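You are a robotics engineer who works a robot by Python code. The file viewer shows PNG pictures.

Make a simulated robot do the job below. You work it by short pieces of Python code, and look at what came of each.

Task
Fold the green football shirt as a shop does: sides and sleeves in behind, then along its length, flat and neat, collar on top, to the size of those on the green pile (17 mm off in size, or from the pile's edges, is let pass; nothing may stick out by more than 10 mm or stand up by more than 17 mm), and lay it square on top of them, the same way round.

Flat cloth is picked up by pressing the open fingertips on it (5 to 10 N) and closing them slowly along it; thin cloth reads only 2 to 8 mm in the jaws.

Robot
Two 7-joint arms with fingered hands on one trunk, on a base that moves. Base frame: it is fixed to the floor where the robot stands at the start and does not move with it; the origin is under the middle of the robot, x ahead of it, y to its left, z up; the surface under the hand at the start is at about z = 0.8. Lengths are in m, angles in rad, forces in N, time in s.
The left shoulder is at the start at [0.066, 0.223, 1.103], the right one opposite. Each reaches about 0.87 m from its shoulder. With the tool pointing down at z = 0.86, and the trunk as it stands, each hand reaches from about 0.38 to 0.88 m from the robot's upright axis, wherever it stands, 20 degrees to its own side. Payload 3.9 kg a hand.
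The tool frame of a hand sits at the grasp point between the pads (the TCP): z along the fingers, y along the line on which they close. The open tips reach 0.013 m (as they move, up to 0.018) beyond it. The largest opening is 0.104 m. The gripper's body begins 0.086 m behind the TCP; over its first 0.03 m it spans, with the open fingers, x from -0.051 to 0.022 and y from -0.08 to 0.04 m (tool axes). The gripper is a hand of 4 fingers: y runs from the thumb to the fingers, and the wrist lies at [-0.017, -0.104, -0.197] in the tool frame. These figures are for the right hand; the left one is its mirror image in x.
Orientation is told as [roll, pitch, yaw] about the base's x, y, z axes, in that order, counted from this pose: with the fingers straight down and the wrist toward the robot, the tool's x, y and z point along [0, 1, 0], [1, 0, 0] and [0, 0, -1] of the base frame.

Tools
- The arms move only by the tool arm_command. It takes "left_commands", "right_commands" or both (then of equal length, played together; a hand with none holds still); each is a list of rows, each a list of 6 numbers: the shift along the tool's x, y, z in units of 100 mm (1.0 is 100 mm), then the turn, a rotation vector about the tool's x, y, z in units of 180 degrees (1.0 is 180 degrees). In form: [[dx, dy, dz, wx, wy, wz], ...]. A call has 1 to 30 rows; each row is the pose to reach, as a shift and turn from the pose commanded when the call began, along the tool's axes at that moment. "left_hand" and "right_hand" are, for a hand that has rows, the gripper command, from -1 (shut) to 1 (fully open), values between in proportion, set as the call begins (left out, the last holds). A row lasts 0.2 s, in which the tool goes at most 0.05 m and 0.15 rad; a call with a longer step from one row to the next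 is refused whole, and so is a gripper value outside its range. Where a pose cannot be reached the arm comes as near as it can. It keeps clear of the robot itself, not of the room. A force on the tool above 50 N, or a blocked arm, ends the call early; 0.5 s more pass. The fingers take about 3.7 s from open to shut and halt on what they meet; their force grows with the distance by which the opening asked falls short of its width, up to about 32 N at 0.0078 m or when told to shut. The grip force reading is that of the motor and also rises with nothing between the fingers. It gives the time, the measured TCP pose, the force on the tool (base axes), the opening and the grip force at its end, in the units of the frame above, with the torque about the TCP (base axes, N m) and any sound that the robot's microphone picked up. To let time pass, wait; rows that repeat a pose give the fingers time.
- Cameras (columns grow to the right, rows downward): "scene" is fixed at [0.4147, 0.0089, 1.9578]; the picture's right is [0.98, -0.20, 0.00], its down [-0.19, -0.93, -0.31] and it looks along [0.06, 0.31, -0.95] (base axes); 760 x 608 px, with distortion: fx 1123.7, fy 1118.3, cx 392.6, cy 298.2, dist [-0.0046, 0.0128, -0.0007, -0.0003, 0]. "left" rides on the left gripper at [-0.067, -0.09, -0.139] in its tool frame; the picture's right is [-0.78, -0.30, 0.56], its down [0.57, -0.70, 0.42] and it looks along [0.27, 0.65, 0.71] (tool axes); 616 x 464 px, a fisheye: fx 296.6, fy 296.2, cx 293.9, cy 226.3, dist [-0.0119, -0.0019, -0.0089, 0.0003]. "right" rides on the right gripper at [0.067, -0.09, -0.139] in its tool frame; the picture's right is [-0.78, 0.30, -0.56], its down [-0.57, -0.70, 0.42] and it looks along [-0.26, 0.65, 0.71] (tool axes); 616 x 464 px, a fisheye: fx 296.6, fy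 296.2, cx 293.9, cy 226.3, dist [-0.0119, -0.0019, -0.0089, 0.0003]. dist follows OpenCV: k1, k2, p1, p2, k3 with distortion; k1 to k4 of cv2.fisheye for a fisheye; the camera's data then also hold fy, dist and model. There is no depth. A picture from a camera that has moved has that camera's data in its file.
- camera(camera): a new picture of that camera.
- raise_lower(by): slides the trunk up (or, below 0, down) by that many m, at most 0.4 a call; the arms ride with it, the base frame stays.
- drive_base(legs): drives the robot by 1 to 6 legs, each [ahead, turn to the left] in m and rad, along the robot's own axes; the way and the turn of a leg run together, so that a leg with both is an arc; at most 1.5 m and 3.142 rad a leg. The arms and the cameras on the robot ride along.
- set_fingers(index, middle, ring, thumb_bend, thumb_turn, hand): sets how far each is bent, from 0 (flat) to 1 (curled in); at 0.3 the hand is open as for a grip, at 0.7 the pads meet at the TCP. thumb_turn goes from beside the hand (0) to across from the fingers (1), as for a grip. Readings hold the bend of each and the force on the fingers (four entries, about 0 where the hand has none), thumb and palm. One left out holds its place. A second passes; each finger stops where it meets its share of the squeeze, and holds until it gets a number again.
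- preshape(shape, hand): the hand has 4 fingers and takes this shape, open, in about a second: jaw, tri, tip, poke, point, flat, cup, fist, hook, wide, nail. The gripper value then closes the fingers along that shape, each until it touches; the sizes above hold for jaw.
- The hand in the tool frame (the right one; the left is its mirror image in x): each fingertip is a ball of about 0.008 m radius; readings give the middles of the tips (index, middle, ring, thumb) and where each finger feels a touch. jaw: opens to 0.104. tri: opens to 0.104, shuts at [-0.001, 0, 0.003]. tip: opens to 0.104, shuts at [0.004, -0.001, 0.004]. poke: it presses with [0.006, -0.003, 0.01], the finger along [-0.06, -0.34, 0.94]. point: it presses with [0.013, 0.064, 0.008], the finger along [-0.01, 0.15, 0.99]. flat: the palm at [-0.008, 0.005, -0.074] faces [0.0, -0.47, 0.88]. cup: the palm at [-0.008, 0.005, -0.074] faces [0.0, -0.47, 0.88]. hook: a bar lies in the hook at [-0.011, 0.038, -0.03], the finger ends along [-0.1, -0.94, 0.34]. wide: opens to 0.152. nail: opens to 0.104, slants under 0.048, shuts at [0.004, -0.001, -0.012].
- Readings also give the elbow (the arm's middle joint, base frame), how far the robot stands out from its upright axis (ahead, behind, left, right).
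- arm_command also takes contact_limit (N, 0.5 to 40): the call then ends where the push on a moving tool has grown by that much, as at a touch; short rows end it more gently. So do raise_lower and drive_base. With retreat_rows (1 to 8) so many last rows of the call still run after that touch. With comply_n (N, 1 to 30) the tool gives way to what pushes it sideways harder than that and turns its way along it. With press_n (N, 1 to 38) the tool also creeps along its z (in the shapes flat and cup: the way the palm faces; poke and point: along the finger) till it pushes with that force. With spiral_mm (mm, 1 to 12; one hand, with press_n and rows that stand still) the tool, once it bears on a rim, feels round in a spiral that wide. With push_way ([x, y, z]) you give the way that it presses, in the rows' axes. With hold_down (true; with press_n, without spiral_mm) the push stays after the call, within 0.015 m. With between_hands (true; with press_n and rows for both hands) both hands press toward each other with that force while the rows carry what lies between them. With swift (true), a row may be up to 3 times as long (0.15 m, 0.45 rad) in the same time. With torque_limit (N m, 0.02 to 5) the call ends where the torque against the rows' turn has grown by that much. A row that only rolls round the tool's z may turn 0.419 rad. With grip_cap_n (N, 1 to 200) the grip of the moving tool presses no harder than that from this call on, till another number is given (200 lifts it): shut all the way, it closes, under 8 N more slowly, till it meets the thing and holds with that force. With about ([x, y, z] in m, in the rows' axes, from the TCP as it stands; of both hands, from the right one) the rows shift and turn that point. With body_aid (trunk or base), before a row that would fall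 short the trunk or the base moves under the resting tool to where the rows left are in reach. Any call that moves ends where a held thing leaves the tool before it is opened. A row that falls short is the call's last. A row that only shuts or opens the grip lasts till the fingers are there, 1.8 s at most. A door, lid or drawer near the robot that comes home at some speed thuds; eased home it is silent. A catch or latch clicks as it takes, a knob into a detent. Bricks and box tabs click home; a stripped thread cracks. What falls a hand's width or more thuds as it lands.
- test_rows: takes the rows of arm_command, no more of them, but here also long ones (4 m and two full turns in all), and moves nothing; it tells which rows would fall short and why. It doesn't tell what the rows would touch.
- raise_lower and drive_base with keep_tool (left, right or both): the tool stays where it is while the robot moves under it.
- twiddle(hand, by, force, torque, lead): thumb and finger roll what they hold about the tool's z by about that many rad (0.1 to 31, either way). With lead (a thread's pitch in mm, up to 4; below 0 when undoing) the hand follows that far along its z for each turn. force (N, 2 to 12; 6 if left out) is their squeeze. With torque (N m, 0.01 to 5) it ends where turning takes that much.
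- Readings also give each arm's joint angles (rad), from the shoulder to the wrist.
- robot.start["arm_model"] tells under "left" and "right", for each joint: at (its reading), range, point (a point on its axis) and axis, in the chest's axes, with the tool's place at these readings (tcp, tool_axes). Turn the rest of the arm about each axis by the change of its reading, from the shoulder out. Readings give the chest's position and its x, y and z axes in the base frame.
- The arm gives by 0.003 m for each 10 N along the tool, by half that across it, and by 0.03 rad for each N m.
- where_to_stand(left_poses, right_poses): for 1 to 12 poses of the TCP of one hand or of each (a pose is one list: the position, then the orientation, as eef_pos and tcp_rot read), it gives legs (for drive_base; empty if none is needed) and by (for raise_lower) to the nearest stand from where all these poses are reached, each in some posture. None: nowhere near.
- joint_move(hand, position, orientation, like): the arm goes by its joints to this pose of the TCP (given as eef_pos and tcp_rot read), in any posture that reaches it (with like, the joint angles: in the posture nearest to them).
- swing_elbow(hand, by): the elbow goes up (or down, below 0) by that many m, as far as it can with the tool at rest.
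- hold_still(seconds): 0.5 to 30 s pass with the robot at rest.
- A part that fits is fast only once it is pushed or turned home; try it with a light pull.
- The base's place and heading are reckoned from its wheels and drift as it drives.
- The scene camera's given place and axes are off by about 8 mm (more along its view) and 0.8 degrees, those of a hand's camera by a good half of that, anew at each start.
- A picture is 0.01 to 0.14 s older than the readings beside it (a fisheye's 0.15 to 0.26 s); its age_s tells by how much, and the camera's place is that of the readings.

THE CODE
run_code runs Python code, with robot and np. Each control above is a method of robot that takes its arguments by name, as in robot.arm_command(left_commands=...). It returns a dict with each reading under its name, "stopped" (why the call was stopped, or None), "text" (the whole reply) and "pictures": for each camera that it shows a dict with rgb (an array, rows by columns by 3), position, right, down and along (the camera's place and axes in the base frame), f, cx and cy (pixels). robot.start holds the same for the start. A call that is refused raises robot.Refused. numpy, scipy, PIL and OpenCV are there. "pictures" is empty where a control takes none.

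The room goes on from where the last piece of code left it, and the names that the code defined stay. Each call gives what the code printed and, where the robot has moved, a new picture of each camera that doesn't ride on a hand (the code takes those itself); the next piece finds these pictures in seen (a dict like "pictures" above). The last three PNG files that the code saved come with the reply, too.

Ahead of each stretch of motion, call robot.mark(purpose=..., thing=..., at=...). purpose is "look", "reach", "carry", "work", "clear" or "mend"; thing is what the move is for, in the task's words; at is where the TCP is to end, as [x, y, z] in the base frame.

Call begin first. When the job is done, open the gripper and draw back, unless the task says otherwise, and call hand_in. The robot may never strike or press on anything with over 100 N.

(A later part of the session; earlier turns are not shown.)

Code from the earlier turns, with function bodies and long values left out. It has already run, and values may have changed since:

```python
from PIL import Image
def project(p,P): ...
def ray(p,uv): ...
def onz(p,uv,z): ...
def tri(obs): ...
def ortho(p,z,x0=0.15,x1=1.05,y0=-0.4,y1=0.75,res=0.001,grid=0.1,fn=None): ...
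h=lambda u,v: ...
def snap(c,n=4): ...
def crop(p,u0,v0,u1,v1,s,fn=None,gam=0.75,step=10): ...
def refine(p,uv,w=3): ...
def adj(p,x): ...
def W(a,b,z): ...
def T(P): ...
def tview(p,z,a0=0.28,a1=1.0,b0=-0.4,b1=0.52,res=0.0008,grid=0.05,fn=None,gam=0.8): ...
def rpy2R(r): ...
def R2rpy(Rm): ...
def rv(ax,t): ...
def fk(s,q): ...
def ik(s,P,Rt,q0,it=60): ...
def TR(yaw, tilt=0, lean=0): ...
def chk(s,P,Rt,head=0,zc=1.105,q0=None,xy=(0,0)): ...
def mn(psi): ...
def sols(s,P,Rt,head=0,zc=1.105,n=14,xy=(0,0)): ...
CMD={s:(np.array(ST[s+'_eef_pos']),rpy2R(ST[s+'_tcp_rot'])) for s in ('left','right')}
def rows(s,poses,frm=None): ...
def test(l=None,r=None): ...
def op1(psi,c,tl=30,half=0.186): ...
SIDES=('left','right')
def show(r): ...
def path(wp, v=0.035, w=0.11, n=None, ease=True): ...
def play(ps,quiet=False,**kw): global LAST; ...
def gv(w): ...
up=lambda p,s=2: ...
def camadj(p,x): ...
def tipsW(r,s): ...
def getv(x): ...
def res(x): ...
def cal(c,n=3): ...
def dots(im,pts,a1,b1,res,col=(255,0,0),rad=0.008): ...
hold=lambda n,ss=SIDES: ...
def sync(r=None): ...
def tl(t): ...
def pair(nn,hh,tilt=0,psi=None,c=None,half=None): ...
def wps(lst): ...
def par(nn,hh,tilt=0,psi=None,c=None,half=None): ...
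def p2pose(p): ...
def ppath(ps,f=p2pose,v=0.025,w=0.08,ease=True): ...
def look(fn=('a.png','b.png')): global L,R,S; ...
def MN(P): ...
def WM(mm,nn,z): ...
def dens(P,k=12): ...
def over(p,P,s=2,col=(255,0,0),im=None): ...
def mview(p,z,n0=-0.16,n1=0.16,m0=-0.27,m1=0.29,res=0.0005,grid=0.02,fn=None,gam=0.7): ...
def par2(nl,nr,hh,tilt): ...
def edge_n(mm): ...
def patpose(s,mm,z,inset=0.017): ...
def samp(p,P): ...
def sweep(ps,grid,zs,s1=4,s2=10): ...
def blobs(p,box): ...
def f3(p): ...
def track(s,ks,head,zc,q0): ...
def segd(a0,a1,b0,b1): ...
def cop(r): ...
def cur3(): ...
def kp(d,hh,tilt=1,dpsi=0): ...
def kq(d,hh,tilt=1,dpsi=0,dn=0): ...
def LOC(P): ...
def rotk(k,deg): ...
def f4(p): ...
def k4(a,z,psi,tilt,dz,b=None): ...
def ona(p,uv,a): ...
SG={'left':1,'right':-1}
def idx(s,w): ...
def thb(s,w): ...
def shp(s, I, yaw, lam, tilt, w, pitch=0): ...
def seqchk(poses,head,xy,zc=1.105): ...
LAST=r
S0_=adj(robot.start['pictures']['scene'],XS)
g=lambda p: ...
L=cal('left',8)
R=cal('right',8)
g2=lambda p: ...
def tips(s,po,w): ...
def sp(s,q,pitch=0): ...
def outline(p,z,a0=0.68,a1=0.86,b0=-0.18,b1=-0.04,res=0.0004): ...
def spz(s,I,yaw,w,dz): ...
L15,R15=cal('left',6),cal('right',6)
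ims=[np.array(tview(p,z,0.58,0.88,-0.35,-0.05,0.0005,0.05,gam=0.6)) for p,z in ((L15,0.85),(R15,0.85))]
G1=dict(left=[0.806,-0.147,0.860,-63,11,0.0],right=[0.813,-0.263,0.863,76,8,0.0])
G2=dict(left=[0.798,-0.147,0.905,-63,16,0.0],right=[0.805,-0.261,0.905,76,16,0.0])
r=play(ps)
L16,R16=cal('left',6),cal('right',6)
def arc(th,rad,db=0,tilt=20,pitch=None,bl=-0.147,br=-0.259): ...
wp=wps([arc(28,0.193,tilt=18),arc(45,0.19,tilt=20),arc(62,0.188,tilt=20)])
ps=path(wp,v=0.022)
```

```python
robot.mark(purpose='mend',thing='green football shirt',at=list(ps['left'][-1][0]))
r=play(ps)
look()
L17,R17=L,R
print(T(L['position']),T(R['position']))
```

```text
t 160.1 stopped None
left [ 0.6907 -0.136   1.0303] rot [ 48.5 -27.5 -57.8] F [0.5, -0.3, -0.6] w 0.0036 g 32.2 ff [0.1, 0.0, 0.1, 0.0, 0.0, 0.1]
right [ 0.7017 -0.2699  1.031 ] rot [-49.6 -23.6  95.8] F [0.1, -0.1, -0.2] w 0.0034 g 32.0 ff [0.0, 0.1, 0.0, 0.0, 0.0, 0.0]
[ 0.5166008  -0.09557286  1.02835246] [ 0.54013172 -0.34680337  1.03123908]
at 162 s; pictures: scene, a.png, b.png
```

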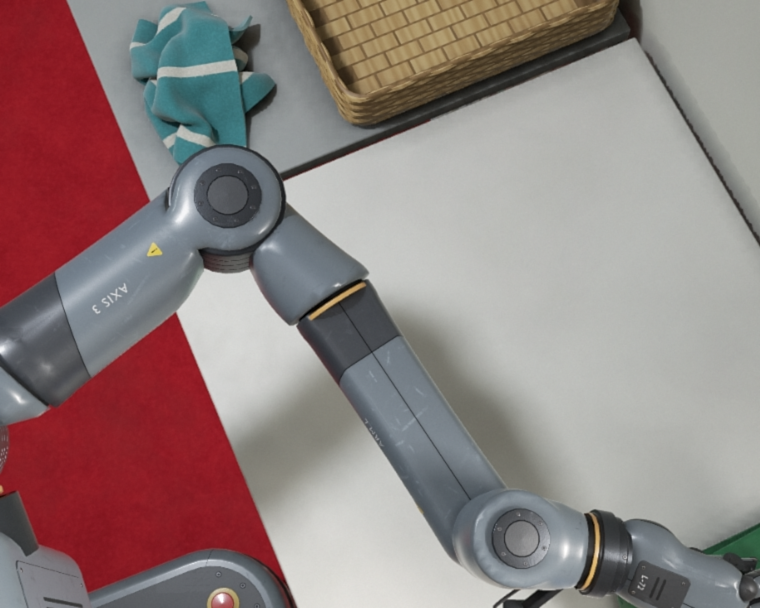

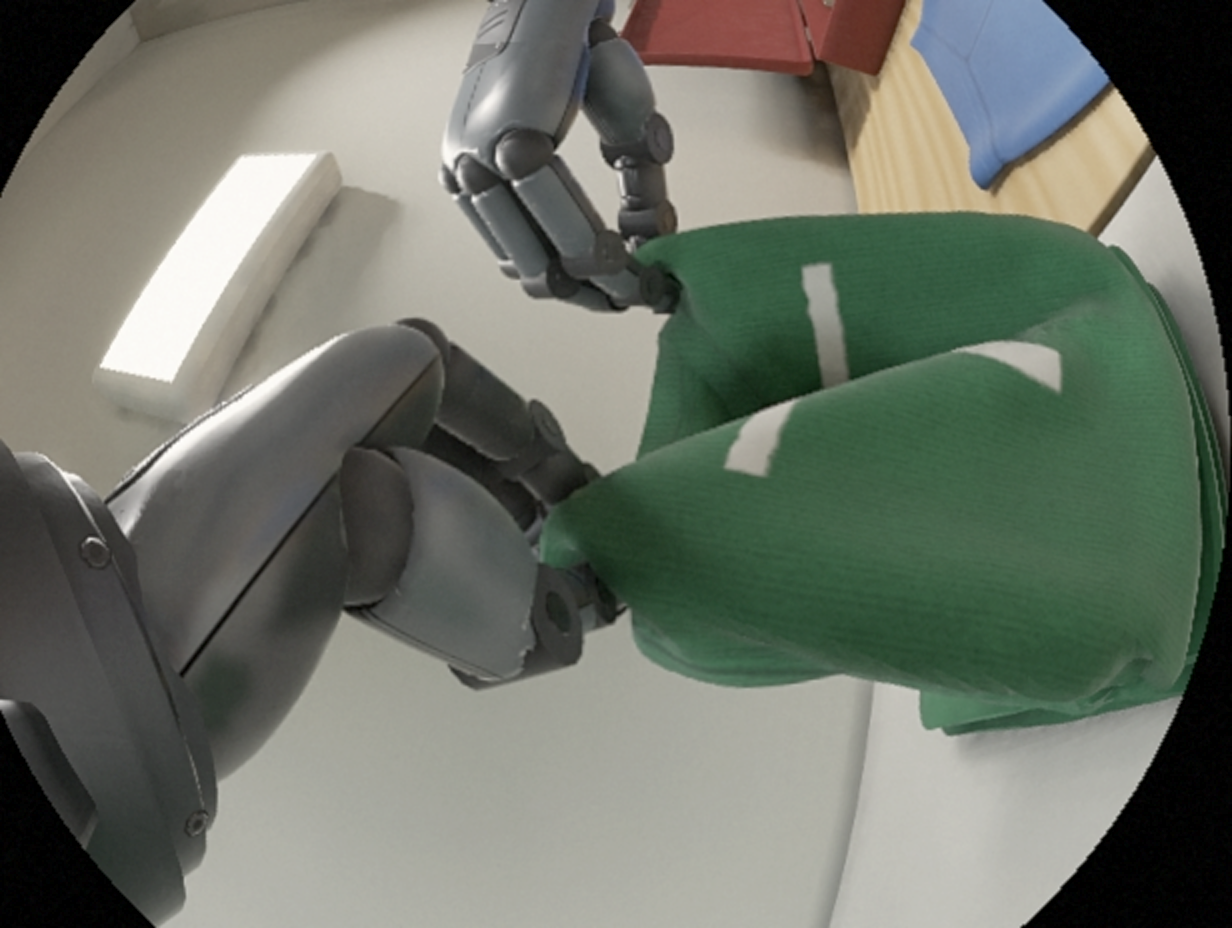

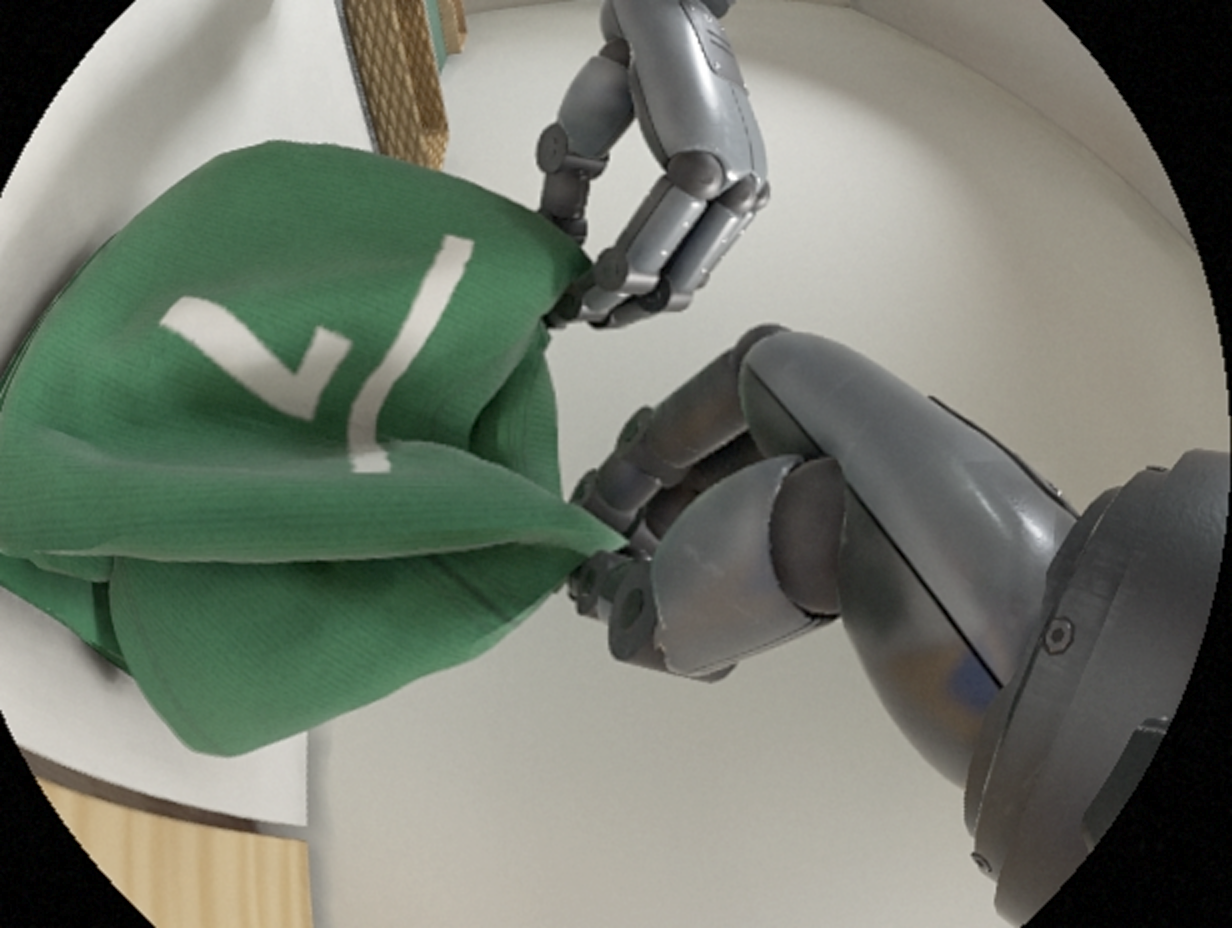

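```python
L17,R17=cal('left',8),cal('right',8)
crop(R17,0,200,320,400,4,'b.png',gam=0.55,step=20)
crop(L17,290,230,616,400,4,'a.png',gam=0.55,step=20)
for nm,uv in dict(tip=(108,377),tip2=(96,372),cuffLow=(57,281),cuffmid=(62,330),top1=(238,329),seam=(256,311)).items():
    print(nm,[ona(R17,uv,a).round(3) for a in (0.64,0.67,0.70,0.73)])
for nm,uv in dict(bulge=(370,343),b2=(325,325),b3=(415,338)).items():
    print(nm,[ona(L17,uv,a).round(3) for a in (0.67,0.70,0.73)])
for nm,o in dict(hemR=[(R15,(255.5,324)),(R16,(205,352))],hemL=[(L16,(380,346)),(L17,(463,362))],pileL=[(L16,(397,353)),(L17,(474,367))],
  bar_l=[(L17,(373,236)),(R17,(229,119))],bar_r=[(L17,(408,132)),(R17,(186,236))],foot=[(L17,(530,185)),(R17,(86,154))]).items():
    X,e=tri(o);print(nm,T(X).round(4),np.round(e,4))
```

```text
tip [array([ 0.64 , -0.331,  0.954]), array([ 0.67 , -0.326,  0.93 ]), array([ 0.7  , -0.322,  0.907]), array([ 0.73 , -0.317,  0.884])]
tip2 [array([ 0.64 , -0.33 ,  0.947]), array([ 0.67 , -0.324,  0.921]), array([ 0.7  , -0.319,  0.896]), array([ 0.73 , -0.314,  0.871])]
cuffLow [array([ 0.64 , -0.285,  0.909]), array([ 0.67 , -0.266,  0.872]), array([ 0.7  , -0.248,  0.835]), array([ 0.73 , -0.229,  0.798])]
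cuffmid [array([ 0.64 , -0.312,  0.921]), array([ 0.67 , -0.301,  0.888]), array([ 0.7  , -0.291,  0.855]), array([ 0.73 , -0.28 ,  0.822])]
top1 [array([ 0.64 , -0.313,  1.009]), array([ 0.67 , -0.302,  1.002]), array([ 0.7  , -0.292,  0.995]), array([ 0.73 , -0.282,  0.988])]
seam [array([ 0.64 , -0.306,  1.015]), array([ 0.67 , -0.294,  1.011]), array([ 0.7  , -0.282,  1.006]), array([ 0.73 , -0.27 ,  1.001])]
bulge [array([ 0.67 , -0.109,  0.985]), array([ 0.7  , -0.112,  0.977]), array([ 0.73 , -0.114,  0.969])]
b2 [array([ 0.67 , -0.115,  1.011]), array([ 0.7  , -0.118,  1.007]), array([ 0.73 , -0.122,  1.004])]
b3 [array([ 0.67 , -0.115,  0.96 ]), array([ 0.7  , -0.119,  0.947]), array([ 0.73 , -0.122,  0.933])]
hemR [ 0.7797 -0.312   0.8648] [0. 0.]
hemL [ 1.63   -0.15    0.2841] [0.0004 0.0004]
pileL [ 0.9425 -0.108   0.7193] [0.0006 0.0006]
bar_l [ 0.6484 -0.1594  0.998 ] [0.0013 0.0013]
bar_r [ 0.6602 -0.251   0.9742] [0.0015 0.0015]
foot [ 0.6234 -0.2003  0.9054] [0.0019 0.0019]
at 170 s; pictures: b.png, a.png
```

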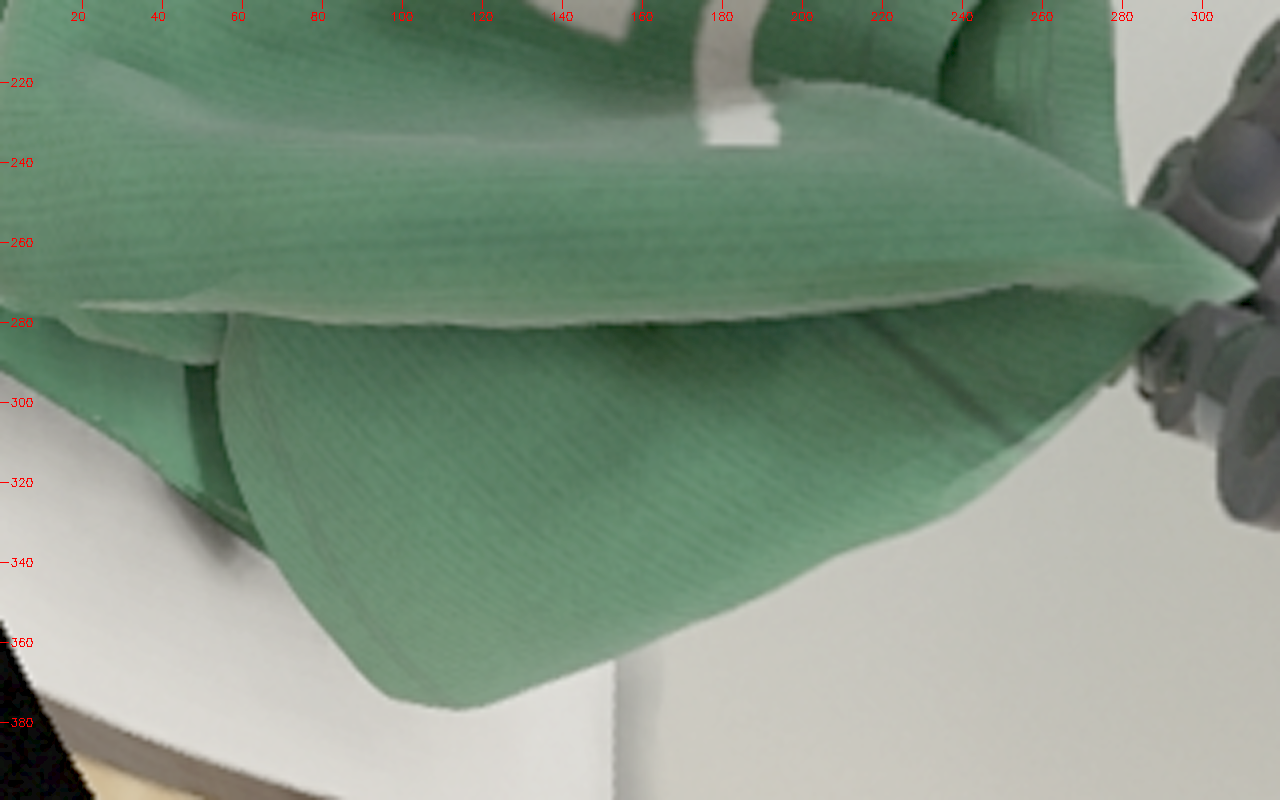

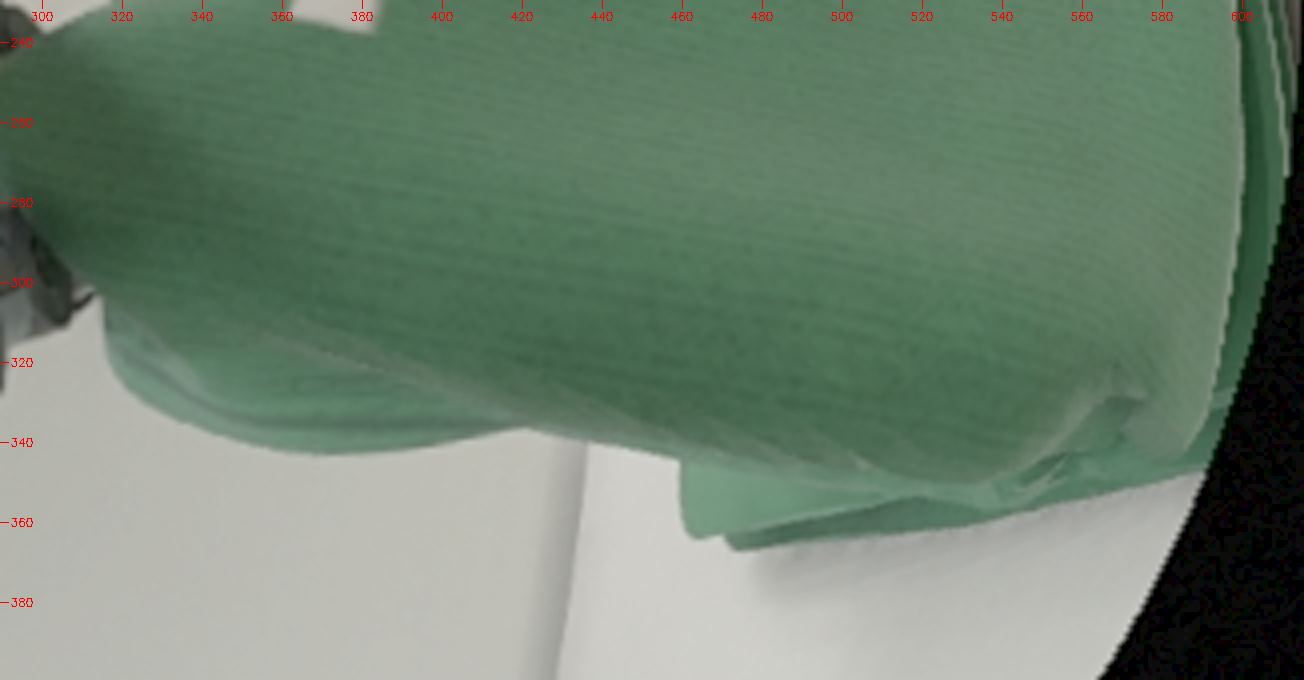

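```python
def handpts(s,po):
    P,Rm=po;sx=-SG[s]
    pts=[]
    for x in (0.01,-0.011,-0.033):
        ch=np.array([[x,0.008,0.004],[x,0.024,-0.012],[x,0.036,-0.036],[x,0.034,-0.085]])
        for i in range(3): pts+=[ch[i]+(ch[i+1]-ch[i])*u for u in np.linspace(0,1,5)]
    for x in (0.012,-0.04):
        for y,z in ((0.03,-0.09),(0.03,-0.115),(0.0,-0.14),(-0.04,-0.17),(-0.07,-0.1)): pts.append([x,y,z])
    q=np.array(pts)*[sx,1,1]
    return P+q@Rm.T
def gap(o):
    a,b=handpts('left',o['left']),handpts('right',o['right'])
    return np.linalg.norm(a[:,None]-b[None],axis=2).min()-0.022
def two(l,r,pl,pr=None): return {'left':sp('left',[*l[:3],-63,l[3],0.0],pl),'right':sp('right',[*r[:3],76,r[3],0.0],pl if pr is None else pr)}
print(gap(CMD))
o=two([0.688,-0.138,1.030,26],[0.688,-0.198,1.018,40],18.6)
print(gap(o))
for s in SIDES: print(T(o[s][0]+o[s][1]@np.array([-SG[s]*0.067,-0.09,-0.139])).round(3),T(o[s][0]+o[s][1]@np.array([SG[s]*0.017,-0.104,-0.197])).round(3))
ps=path(wps([o]),v=0.018,w=0.08)
print(len(ps['left']),test(ps['left'],ps['right']))
```

```text
0.046454649627716706
0.015553140822871667
[ 0.515 -0.079  1.015] [ 0.505 -0.012  1.093]
[ 0.541 -0.3    0.978] [ 0.545 -0.378  1.044]
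6 every row is in reach
left fingertips at the last pose, as now bent (base frame): [[0.703, 0.011, 1.031], [0.709, 0.027, 1.041], [0.709, 0.044, 1.052], [0.695, 0.029, 1.029]]
right fingertips at the last pose, as now bent (base frame): [[0.715, -0.042, 1.02], [0.728, -0.053, 1.028], [0.74, -0.063, 1.039], [0.72, -0.055, 1.02]]
at 174 s; pictures: scene
```

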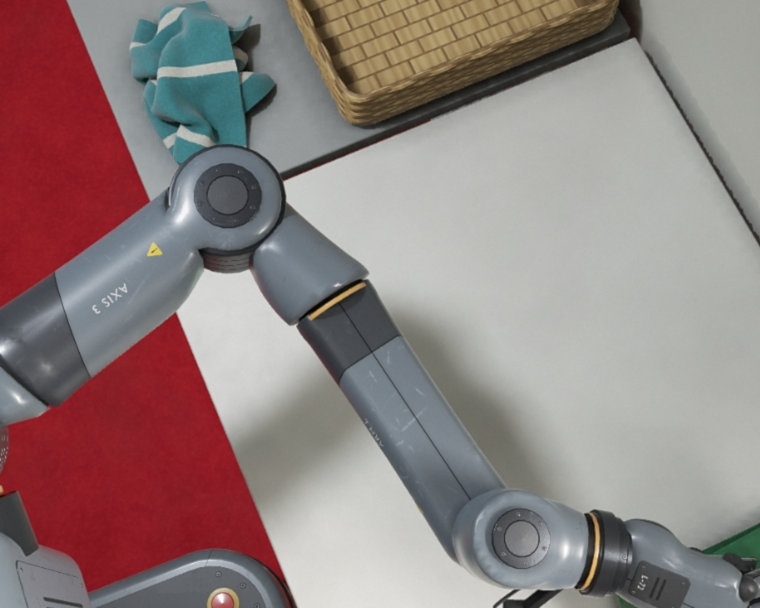

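```python
o=two([0.688,-0.138,1.030,29],[0.688,-0.201,1.019,40],18.6)
print(gap(o))
ps=path(wps([o]),v=0.018,w=0.08)
robot.mark(purpose='mend',thing='green football shirt',at=list(ps['right'][-1][0]))
r=play(ps)
look()
L18,R18=L,R
print(T(L['position']),T(R['position']))
```

```text
0.01977415688941194
t 175.6 stopped None
left [ 0.6866 -0.126   1.0308] rot [ 50.9 -35.9 -61.9] F [0.5, -0.5, -0.5] w 0.0035 g 31.7 ff [0.0, 0.0, 0.0, 0.0, 0.0, 0.0]
right [ 0.6918 -0.2132  1.0193] rot [-54.2 -42.4 104.4] F [0.1, -0.3, 0.0] w 0.0032 g 32.4 ff [0.0, 0.0, 0.1, 0.1, 0.0, 0.0]
[ 0.51557608 -0.07917617  1.00987838] [ 0.53991997 -0.30067923  0.97968647]
at 176 s; pictures: scene, a.png, b.png
```

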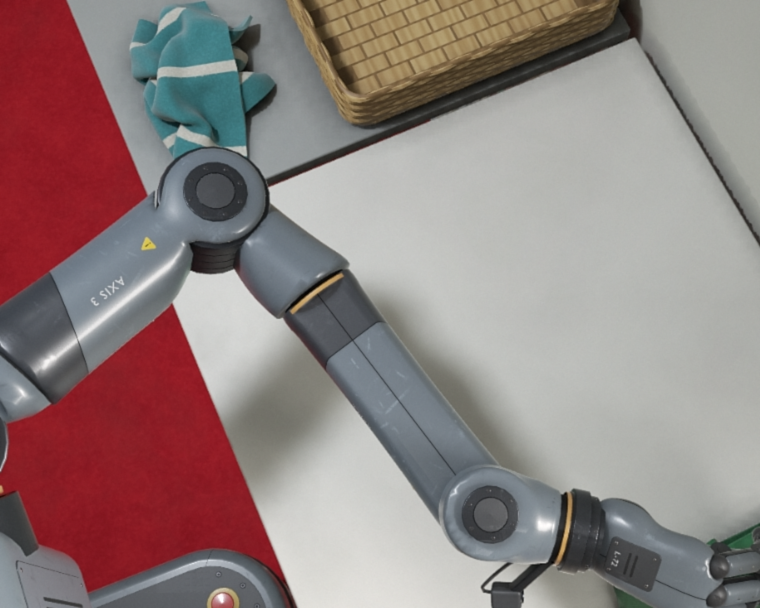

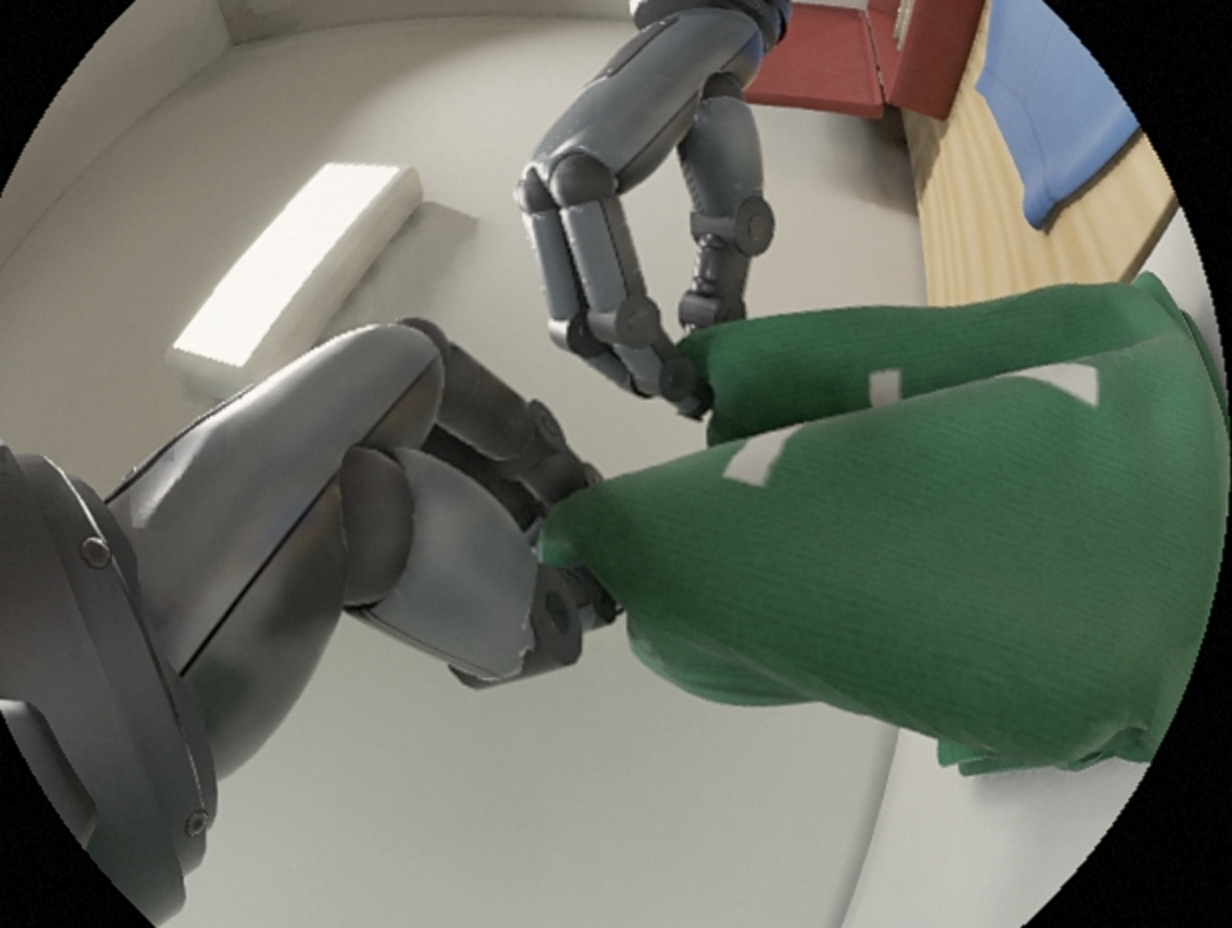

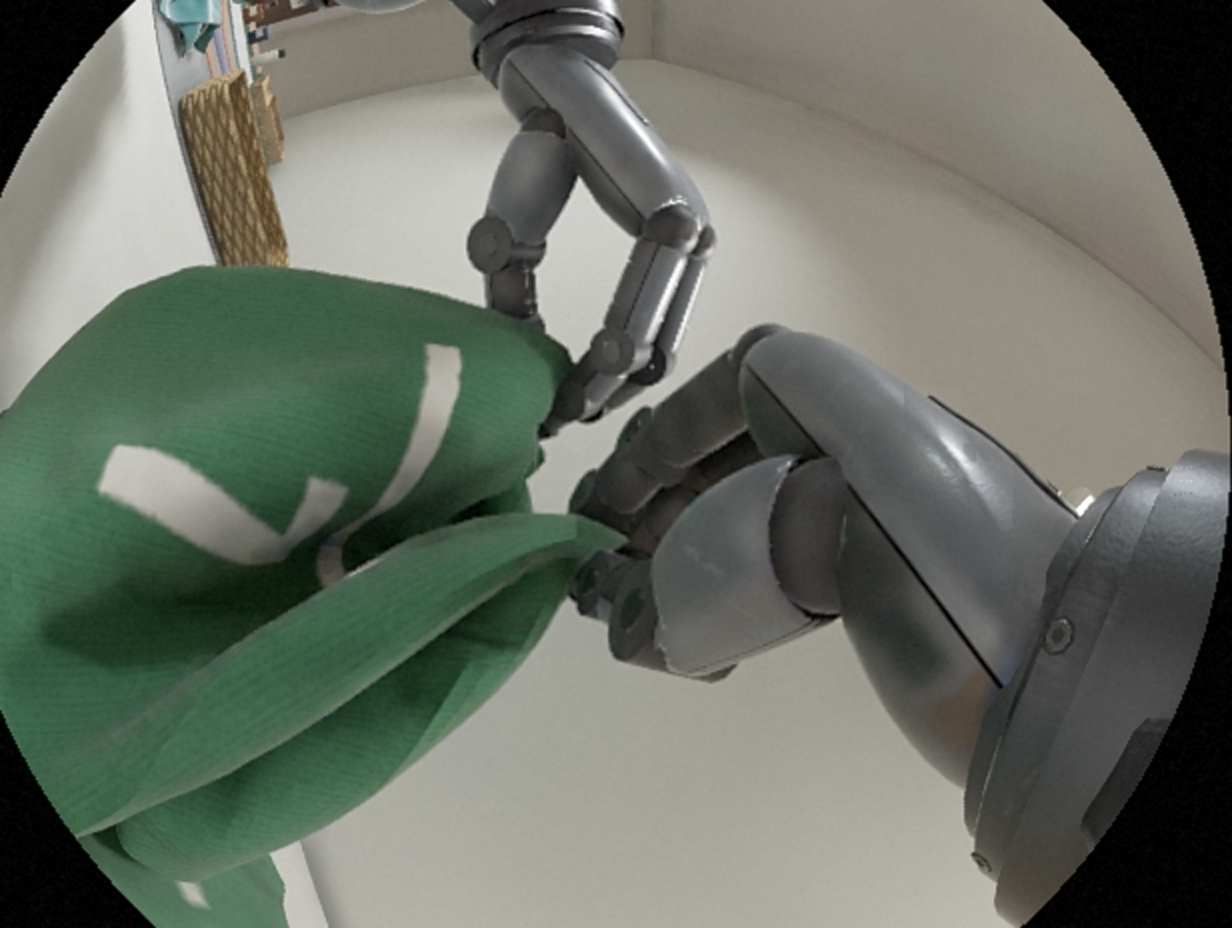

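```python
L18,R18=cal('left',8),cal('right',8)
crop(R18,20,290,300,464,4.5,'b.png',gam=0.55,step=20)
crop(L18,400,290,616,420,5.5,'a.png',gam=0.55,step=20)
for z in (0.84,0.85):
    print(z,'white',T(onz(R18,(93,442),z)).round(3),T(onz(R18,(101,453),z)).round(3))
    for nm,(p,uv) in dict(hemL17=(L17,(463,362)),pile17=(L17,(474,367)),hemL18=(L18,(470,382)),pile18=(L18,(482,388)),hemL16=(L16,(380,346)),pile16=(L16,(397,353))).items(): print(z,nm,T(onz(p,uv,z)).round(3))
for nm,uv in dict(tip=(90,440),tip2=(62,425),top1=(195,390),top2=(140,425)).items():
    print(nm,[ona(R18,uv,a).round(3) for a in (0.64,0.67,0.70,0.73)])
ims=[np.array(tview(p,0.845,0.56,0.88,-0.35,-0.05,0.0005,0.05,gam=0.6)) for p in (L18,R18)]
Image.fromarray(np.hstack(ims)).save('c.png')
```

```text
0.84 white [ 0.736 -0.257  0.84 ] [ 0.743 -0.265  0.84 ]
0.84 hemL17 [ 0.798 -0.109  0.84 ]
0.84 pile17 [ 0.776 -0.104  0.84 ]
0.84 hemL18 [ 0.799 -0.108  0.84 ]
0.84 pile18 [ 0.772 -0.101  0.84 ]
0.84 hemL16 [ 0.805 -0.108  0.84 ]
0.84 pile16 [ 0.784 -0.103  0.84 ]
0.85 white [ 0.722 -0.26   0.85 ] [ 0.729 -0.268  0.85 ]
0.85 hemL17 [ 0.783 -0.109  0.85 ]
0.85 pile17 [ 0.762 -0.103  0.85 ]
0.85 hemL18 [ 0.782 -0.107  0.85 ]
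0.85 pile18 [ 0.757 -0.1    0.85 ]
0.85 hemL16 [ 0.79  -0.107  0.85 ]
0.85 pile16 [ 0.771 -0.103  0.85 ]
tip [array([ 0.64 , -0.277,  0.907]), array([ 0.67 , -0.27 ,  0.885]), array([ 0.7  , -0.263,  0.864]), array([ 0.73 , -0.256,  0.842])]
tip2 [array([ 0.64 , -0.27 ,  0.893]), array([ 0.67 , -0.261,  0.867]), array([ 0.7  , -0.251,  0.841]), array([ 0.73 , -0.242,  0.815])]
top1 [array([ 0.64 , -0.268,  0.956]), array([ 0.67 , -0.258,  0.949]), array([ 0.7  , -0.248,  0.942]), array([ 0.73 , -0.238,  0.935])]
top2 [array([ 0.64 , -0.275,  0.932]), array([ 0.67 , -0.267,  0.917]), array([ 0.7  , -0.259,  0.903]), array([ 0.73 , -0.252,  0.889])]
at 176 s; pictures: b.png, a.png, c.png
```

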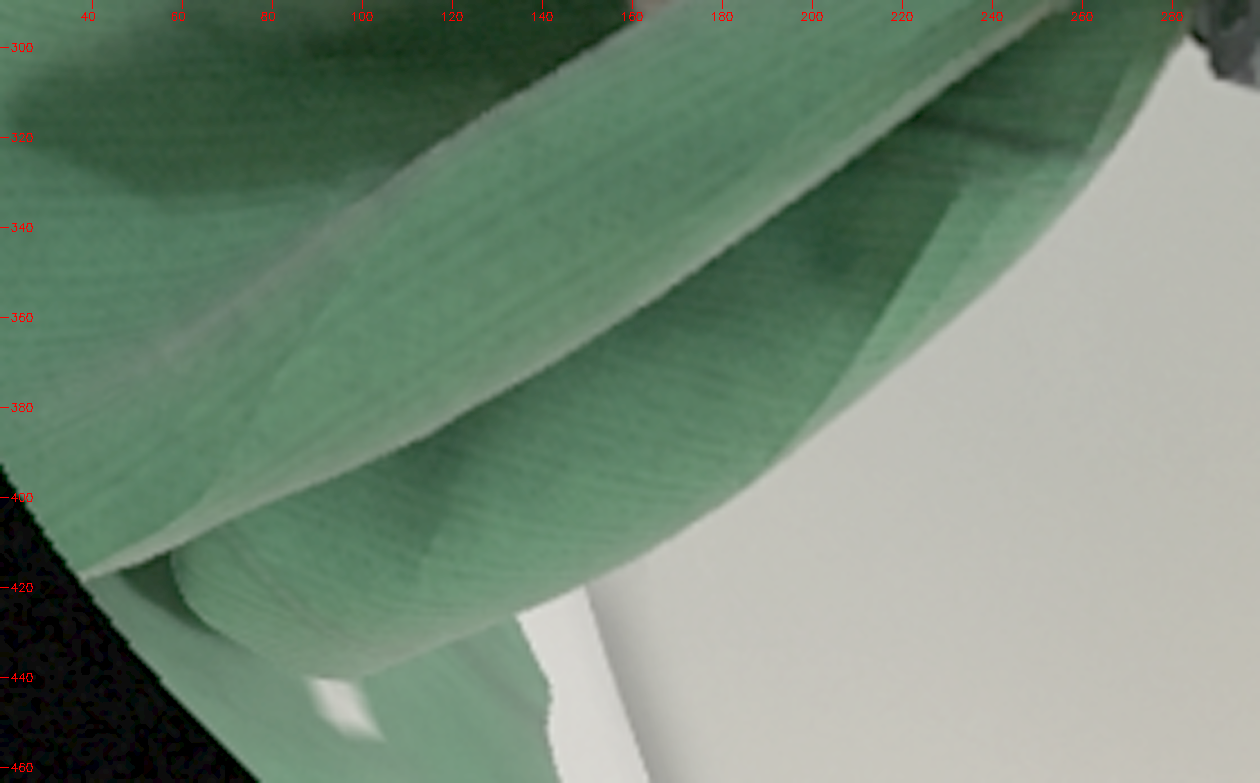

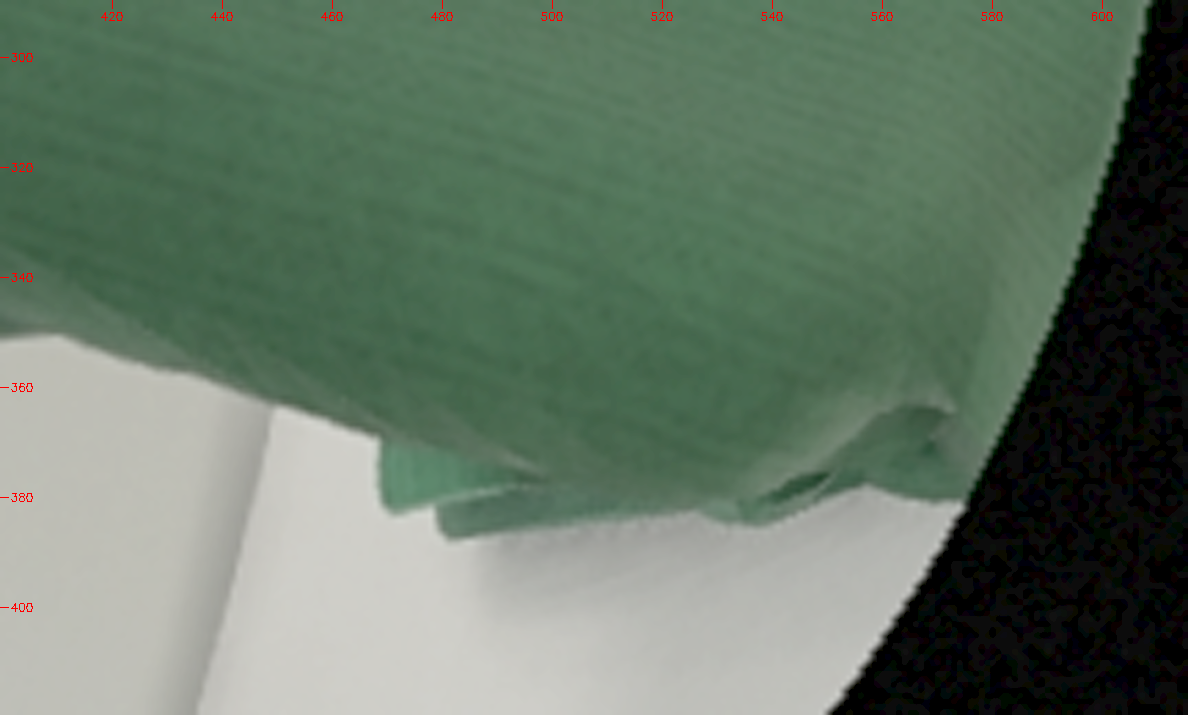

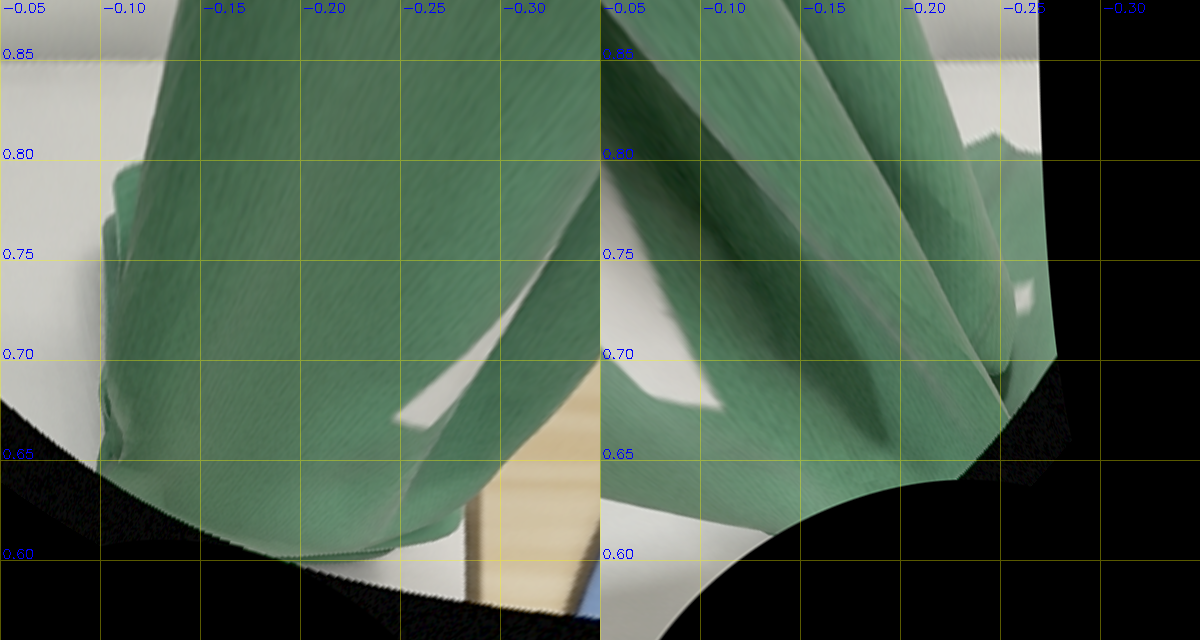

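```python
S=cal('scene',6)
crop(S,660,500,760,608,8,'a.png',gam=0.6)
ims=[np.array(tview(p,0.845,0.58,0.86,-0.35,-0.2,0.0005,0.05,gam=0.55)) for p in (R15,R16,R17,R18)]
Image.fromarray(np.hstack(ims)).save('b.png')
ims=[np.array(tview(p,0.84,0.58,0.86,-0.2,-0.05,0.0005,0.05,gam=0.55)) for p in (L15,L16,L17,L18)]
Image.fromarray(np.hstack(ims)).save('c.png')
```

```text
at 176 s; pictures: a.png, b.png, c.png
```

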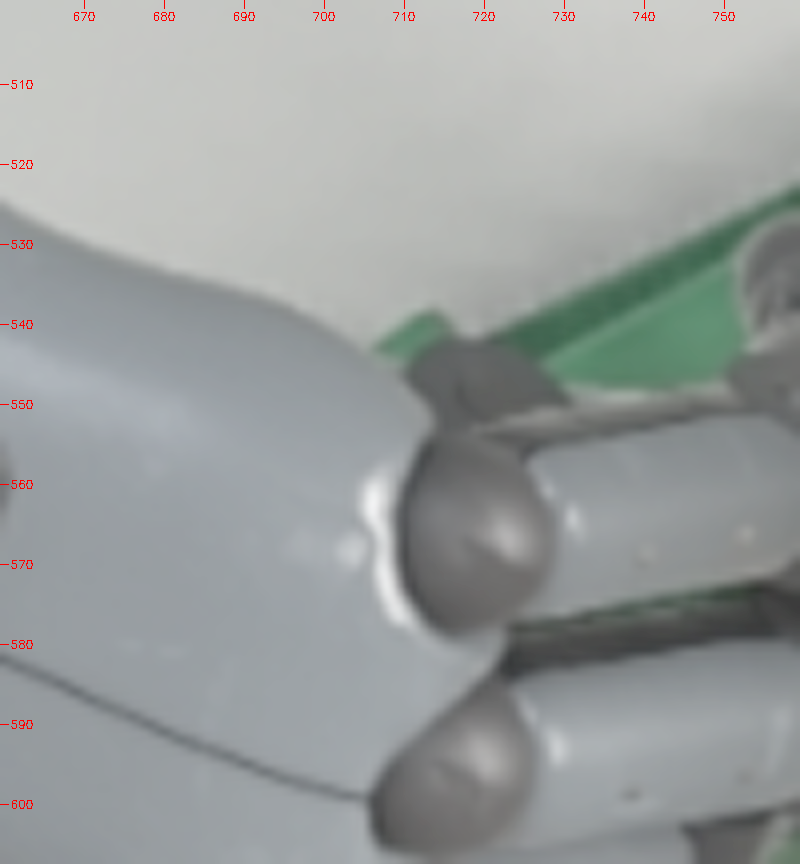

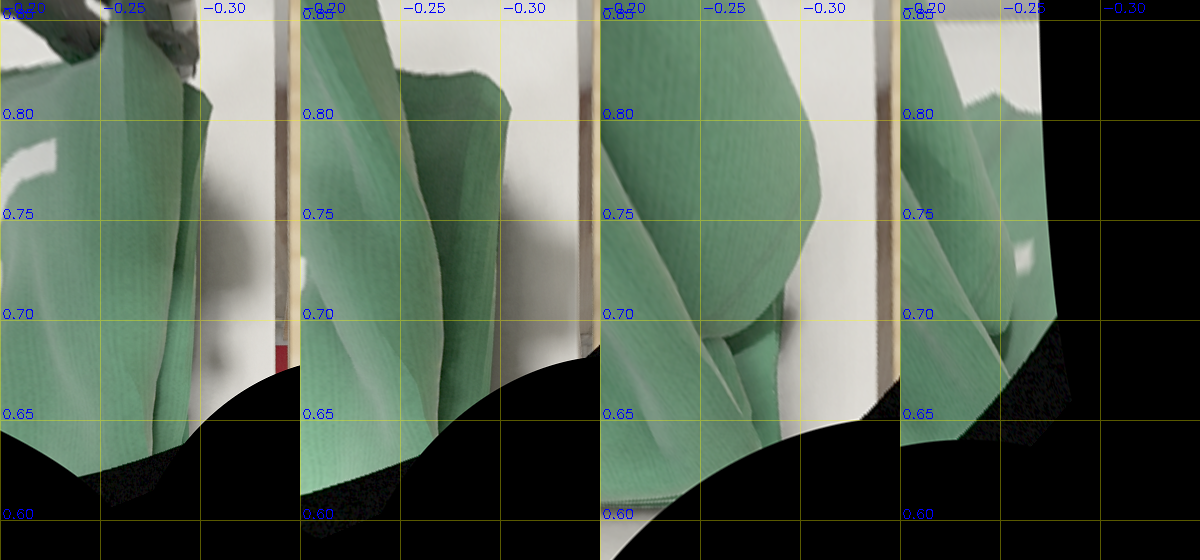

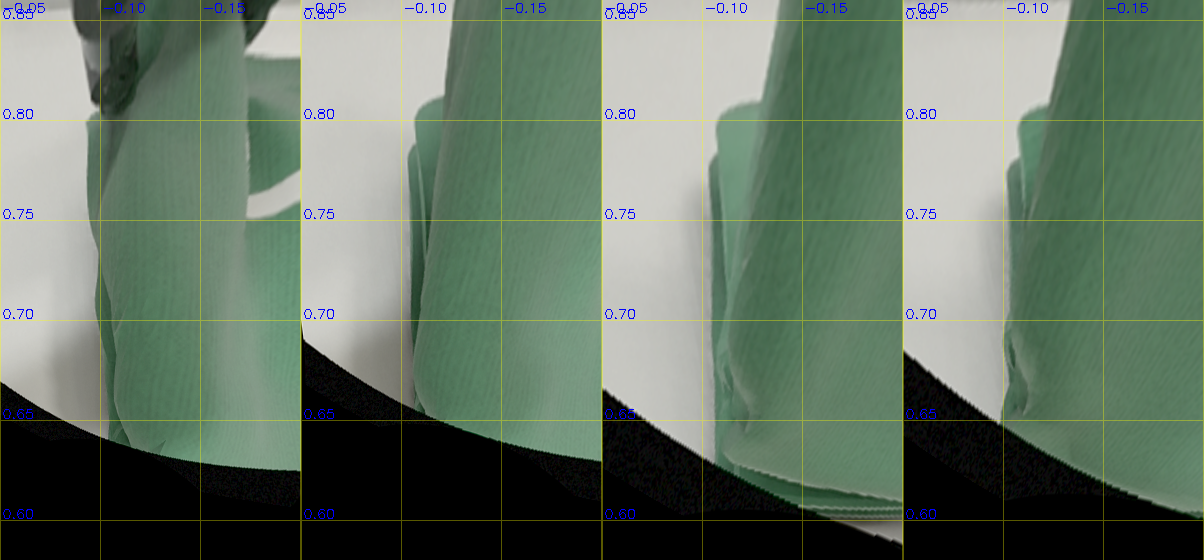

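```python
a=crop(S,690,505,760,608,9,None,gam=0.6); b=crop(S0_,690,505,760,608,9,None,gam=0.6)
Image.fromarray(np.hstack([a,b])).save('a.png')
crop(L16,280,260,460,370,7,'b.png',gam=0.5)
crop(L18,280,260,480,380,6,'c.png',gam=0.5)
```

```text
at 176 s; pictures: a.png, b.png, c.png
```

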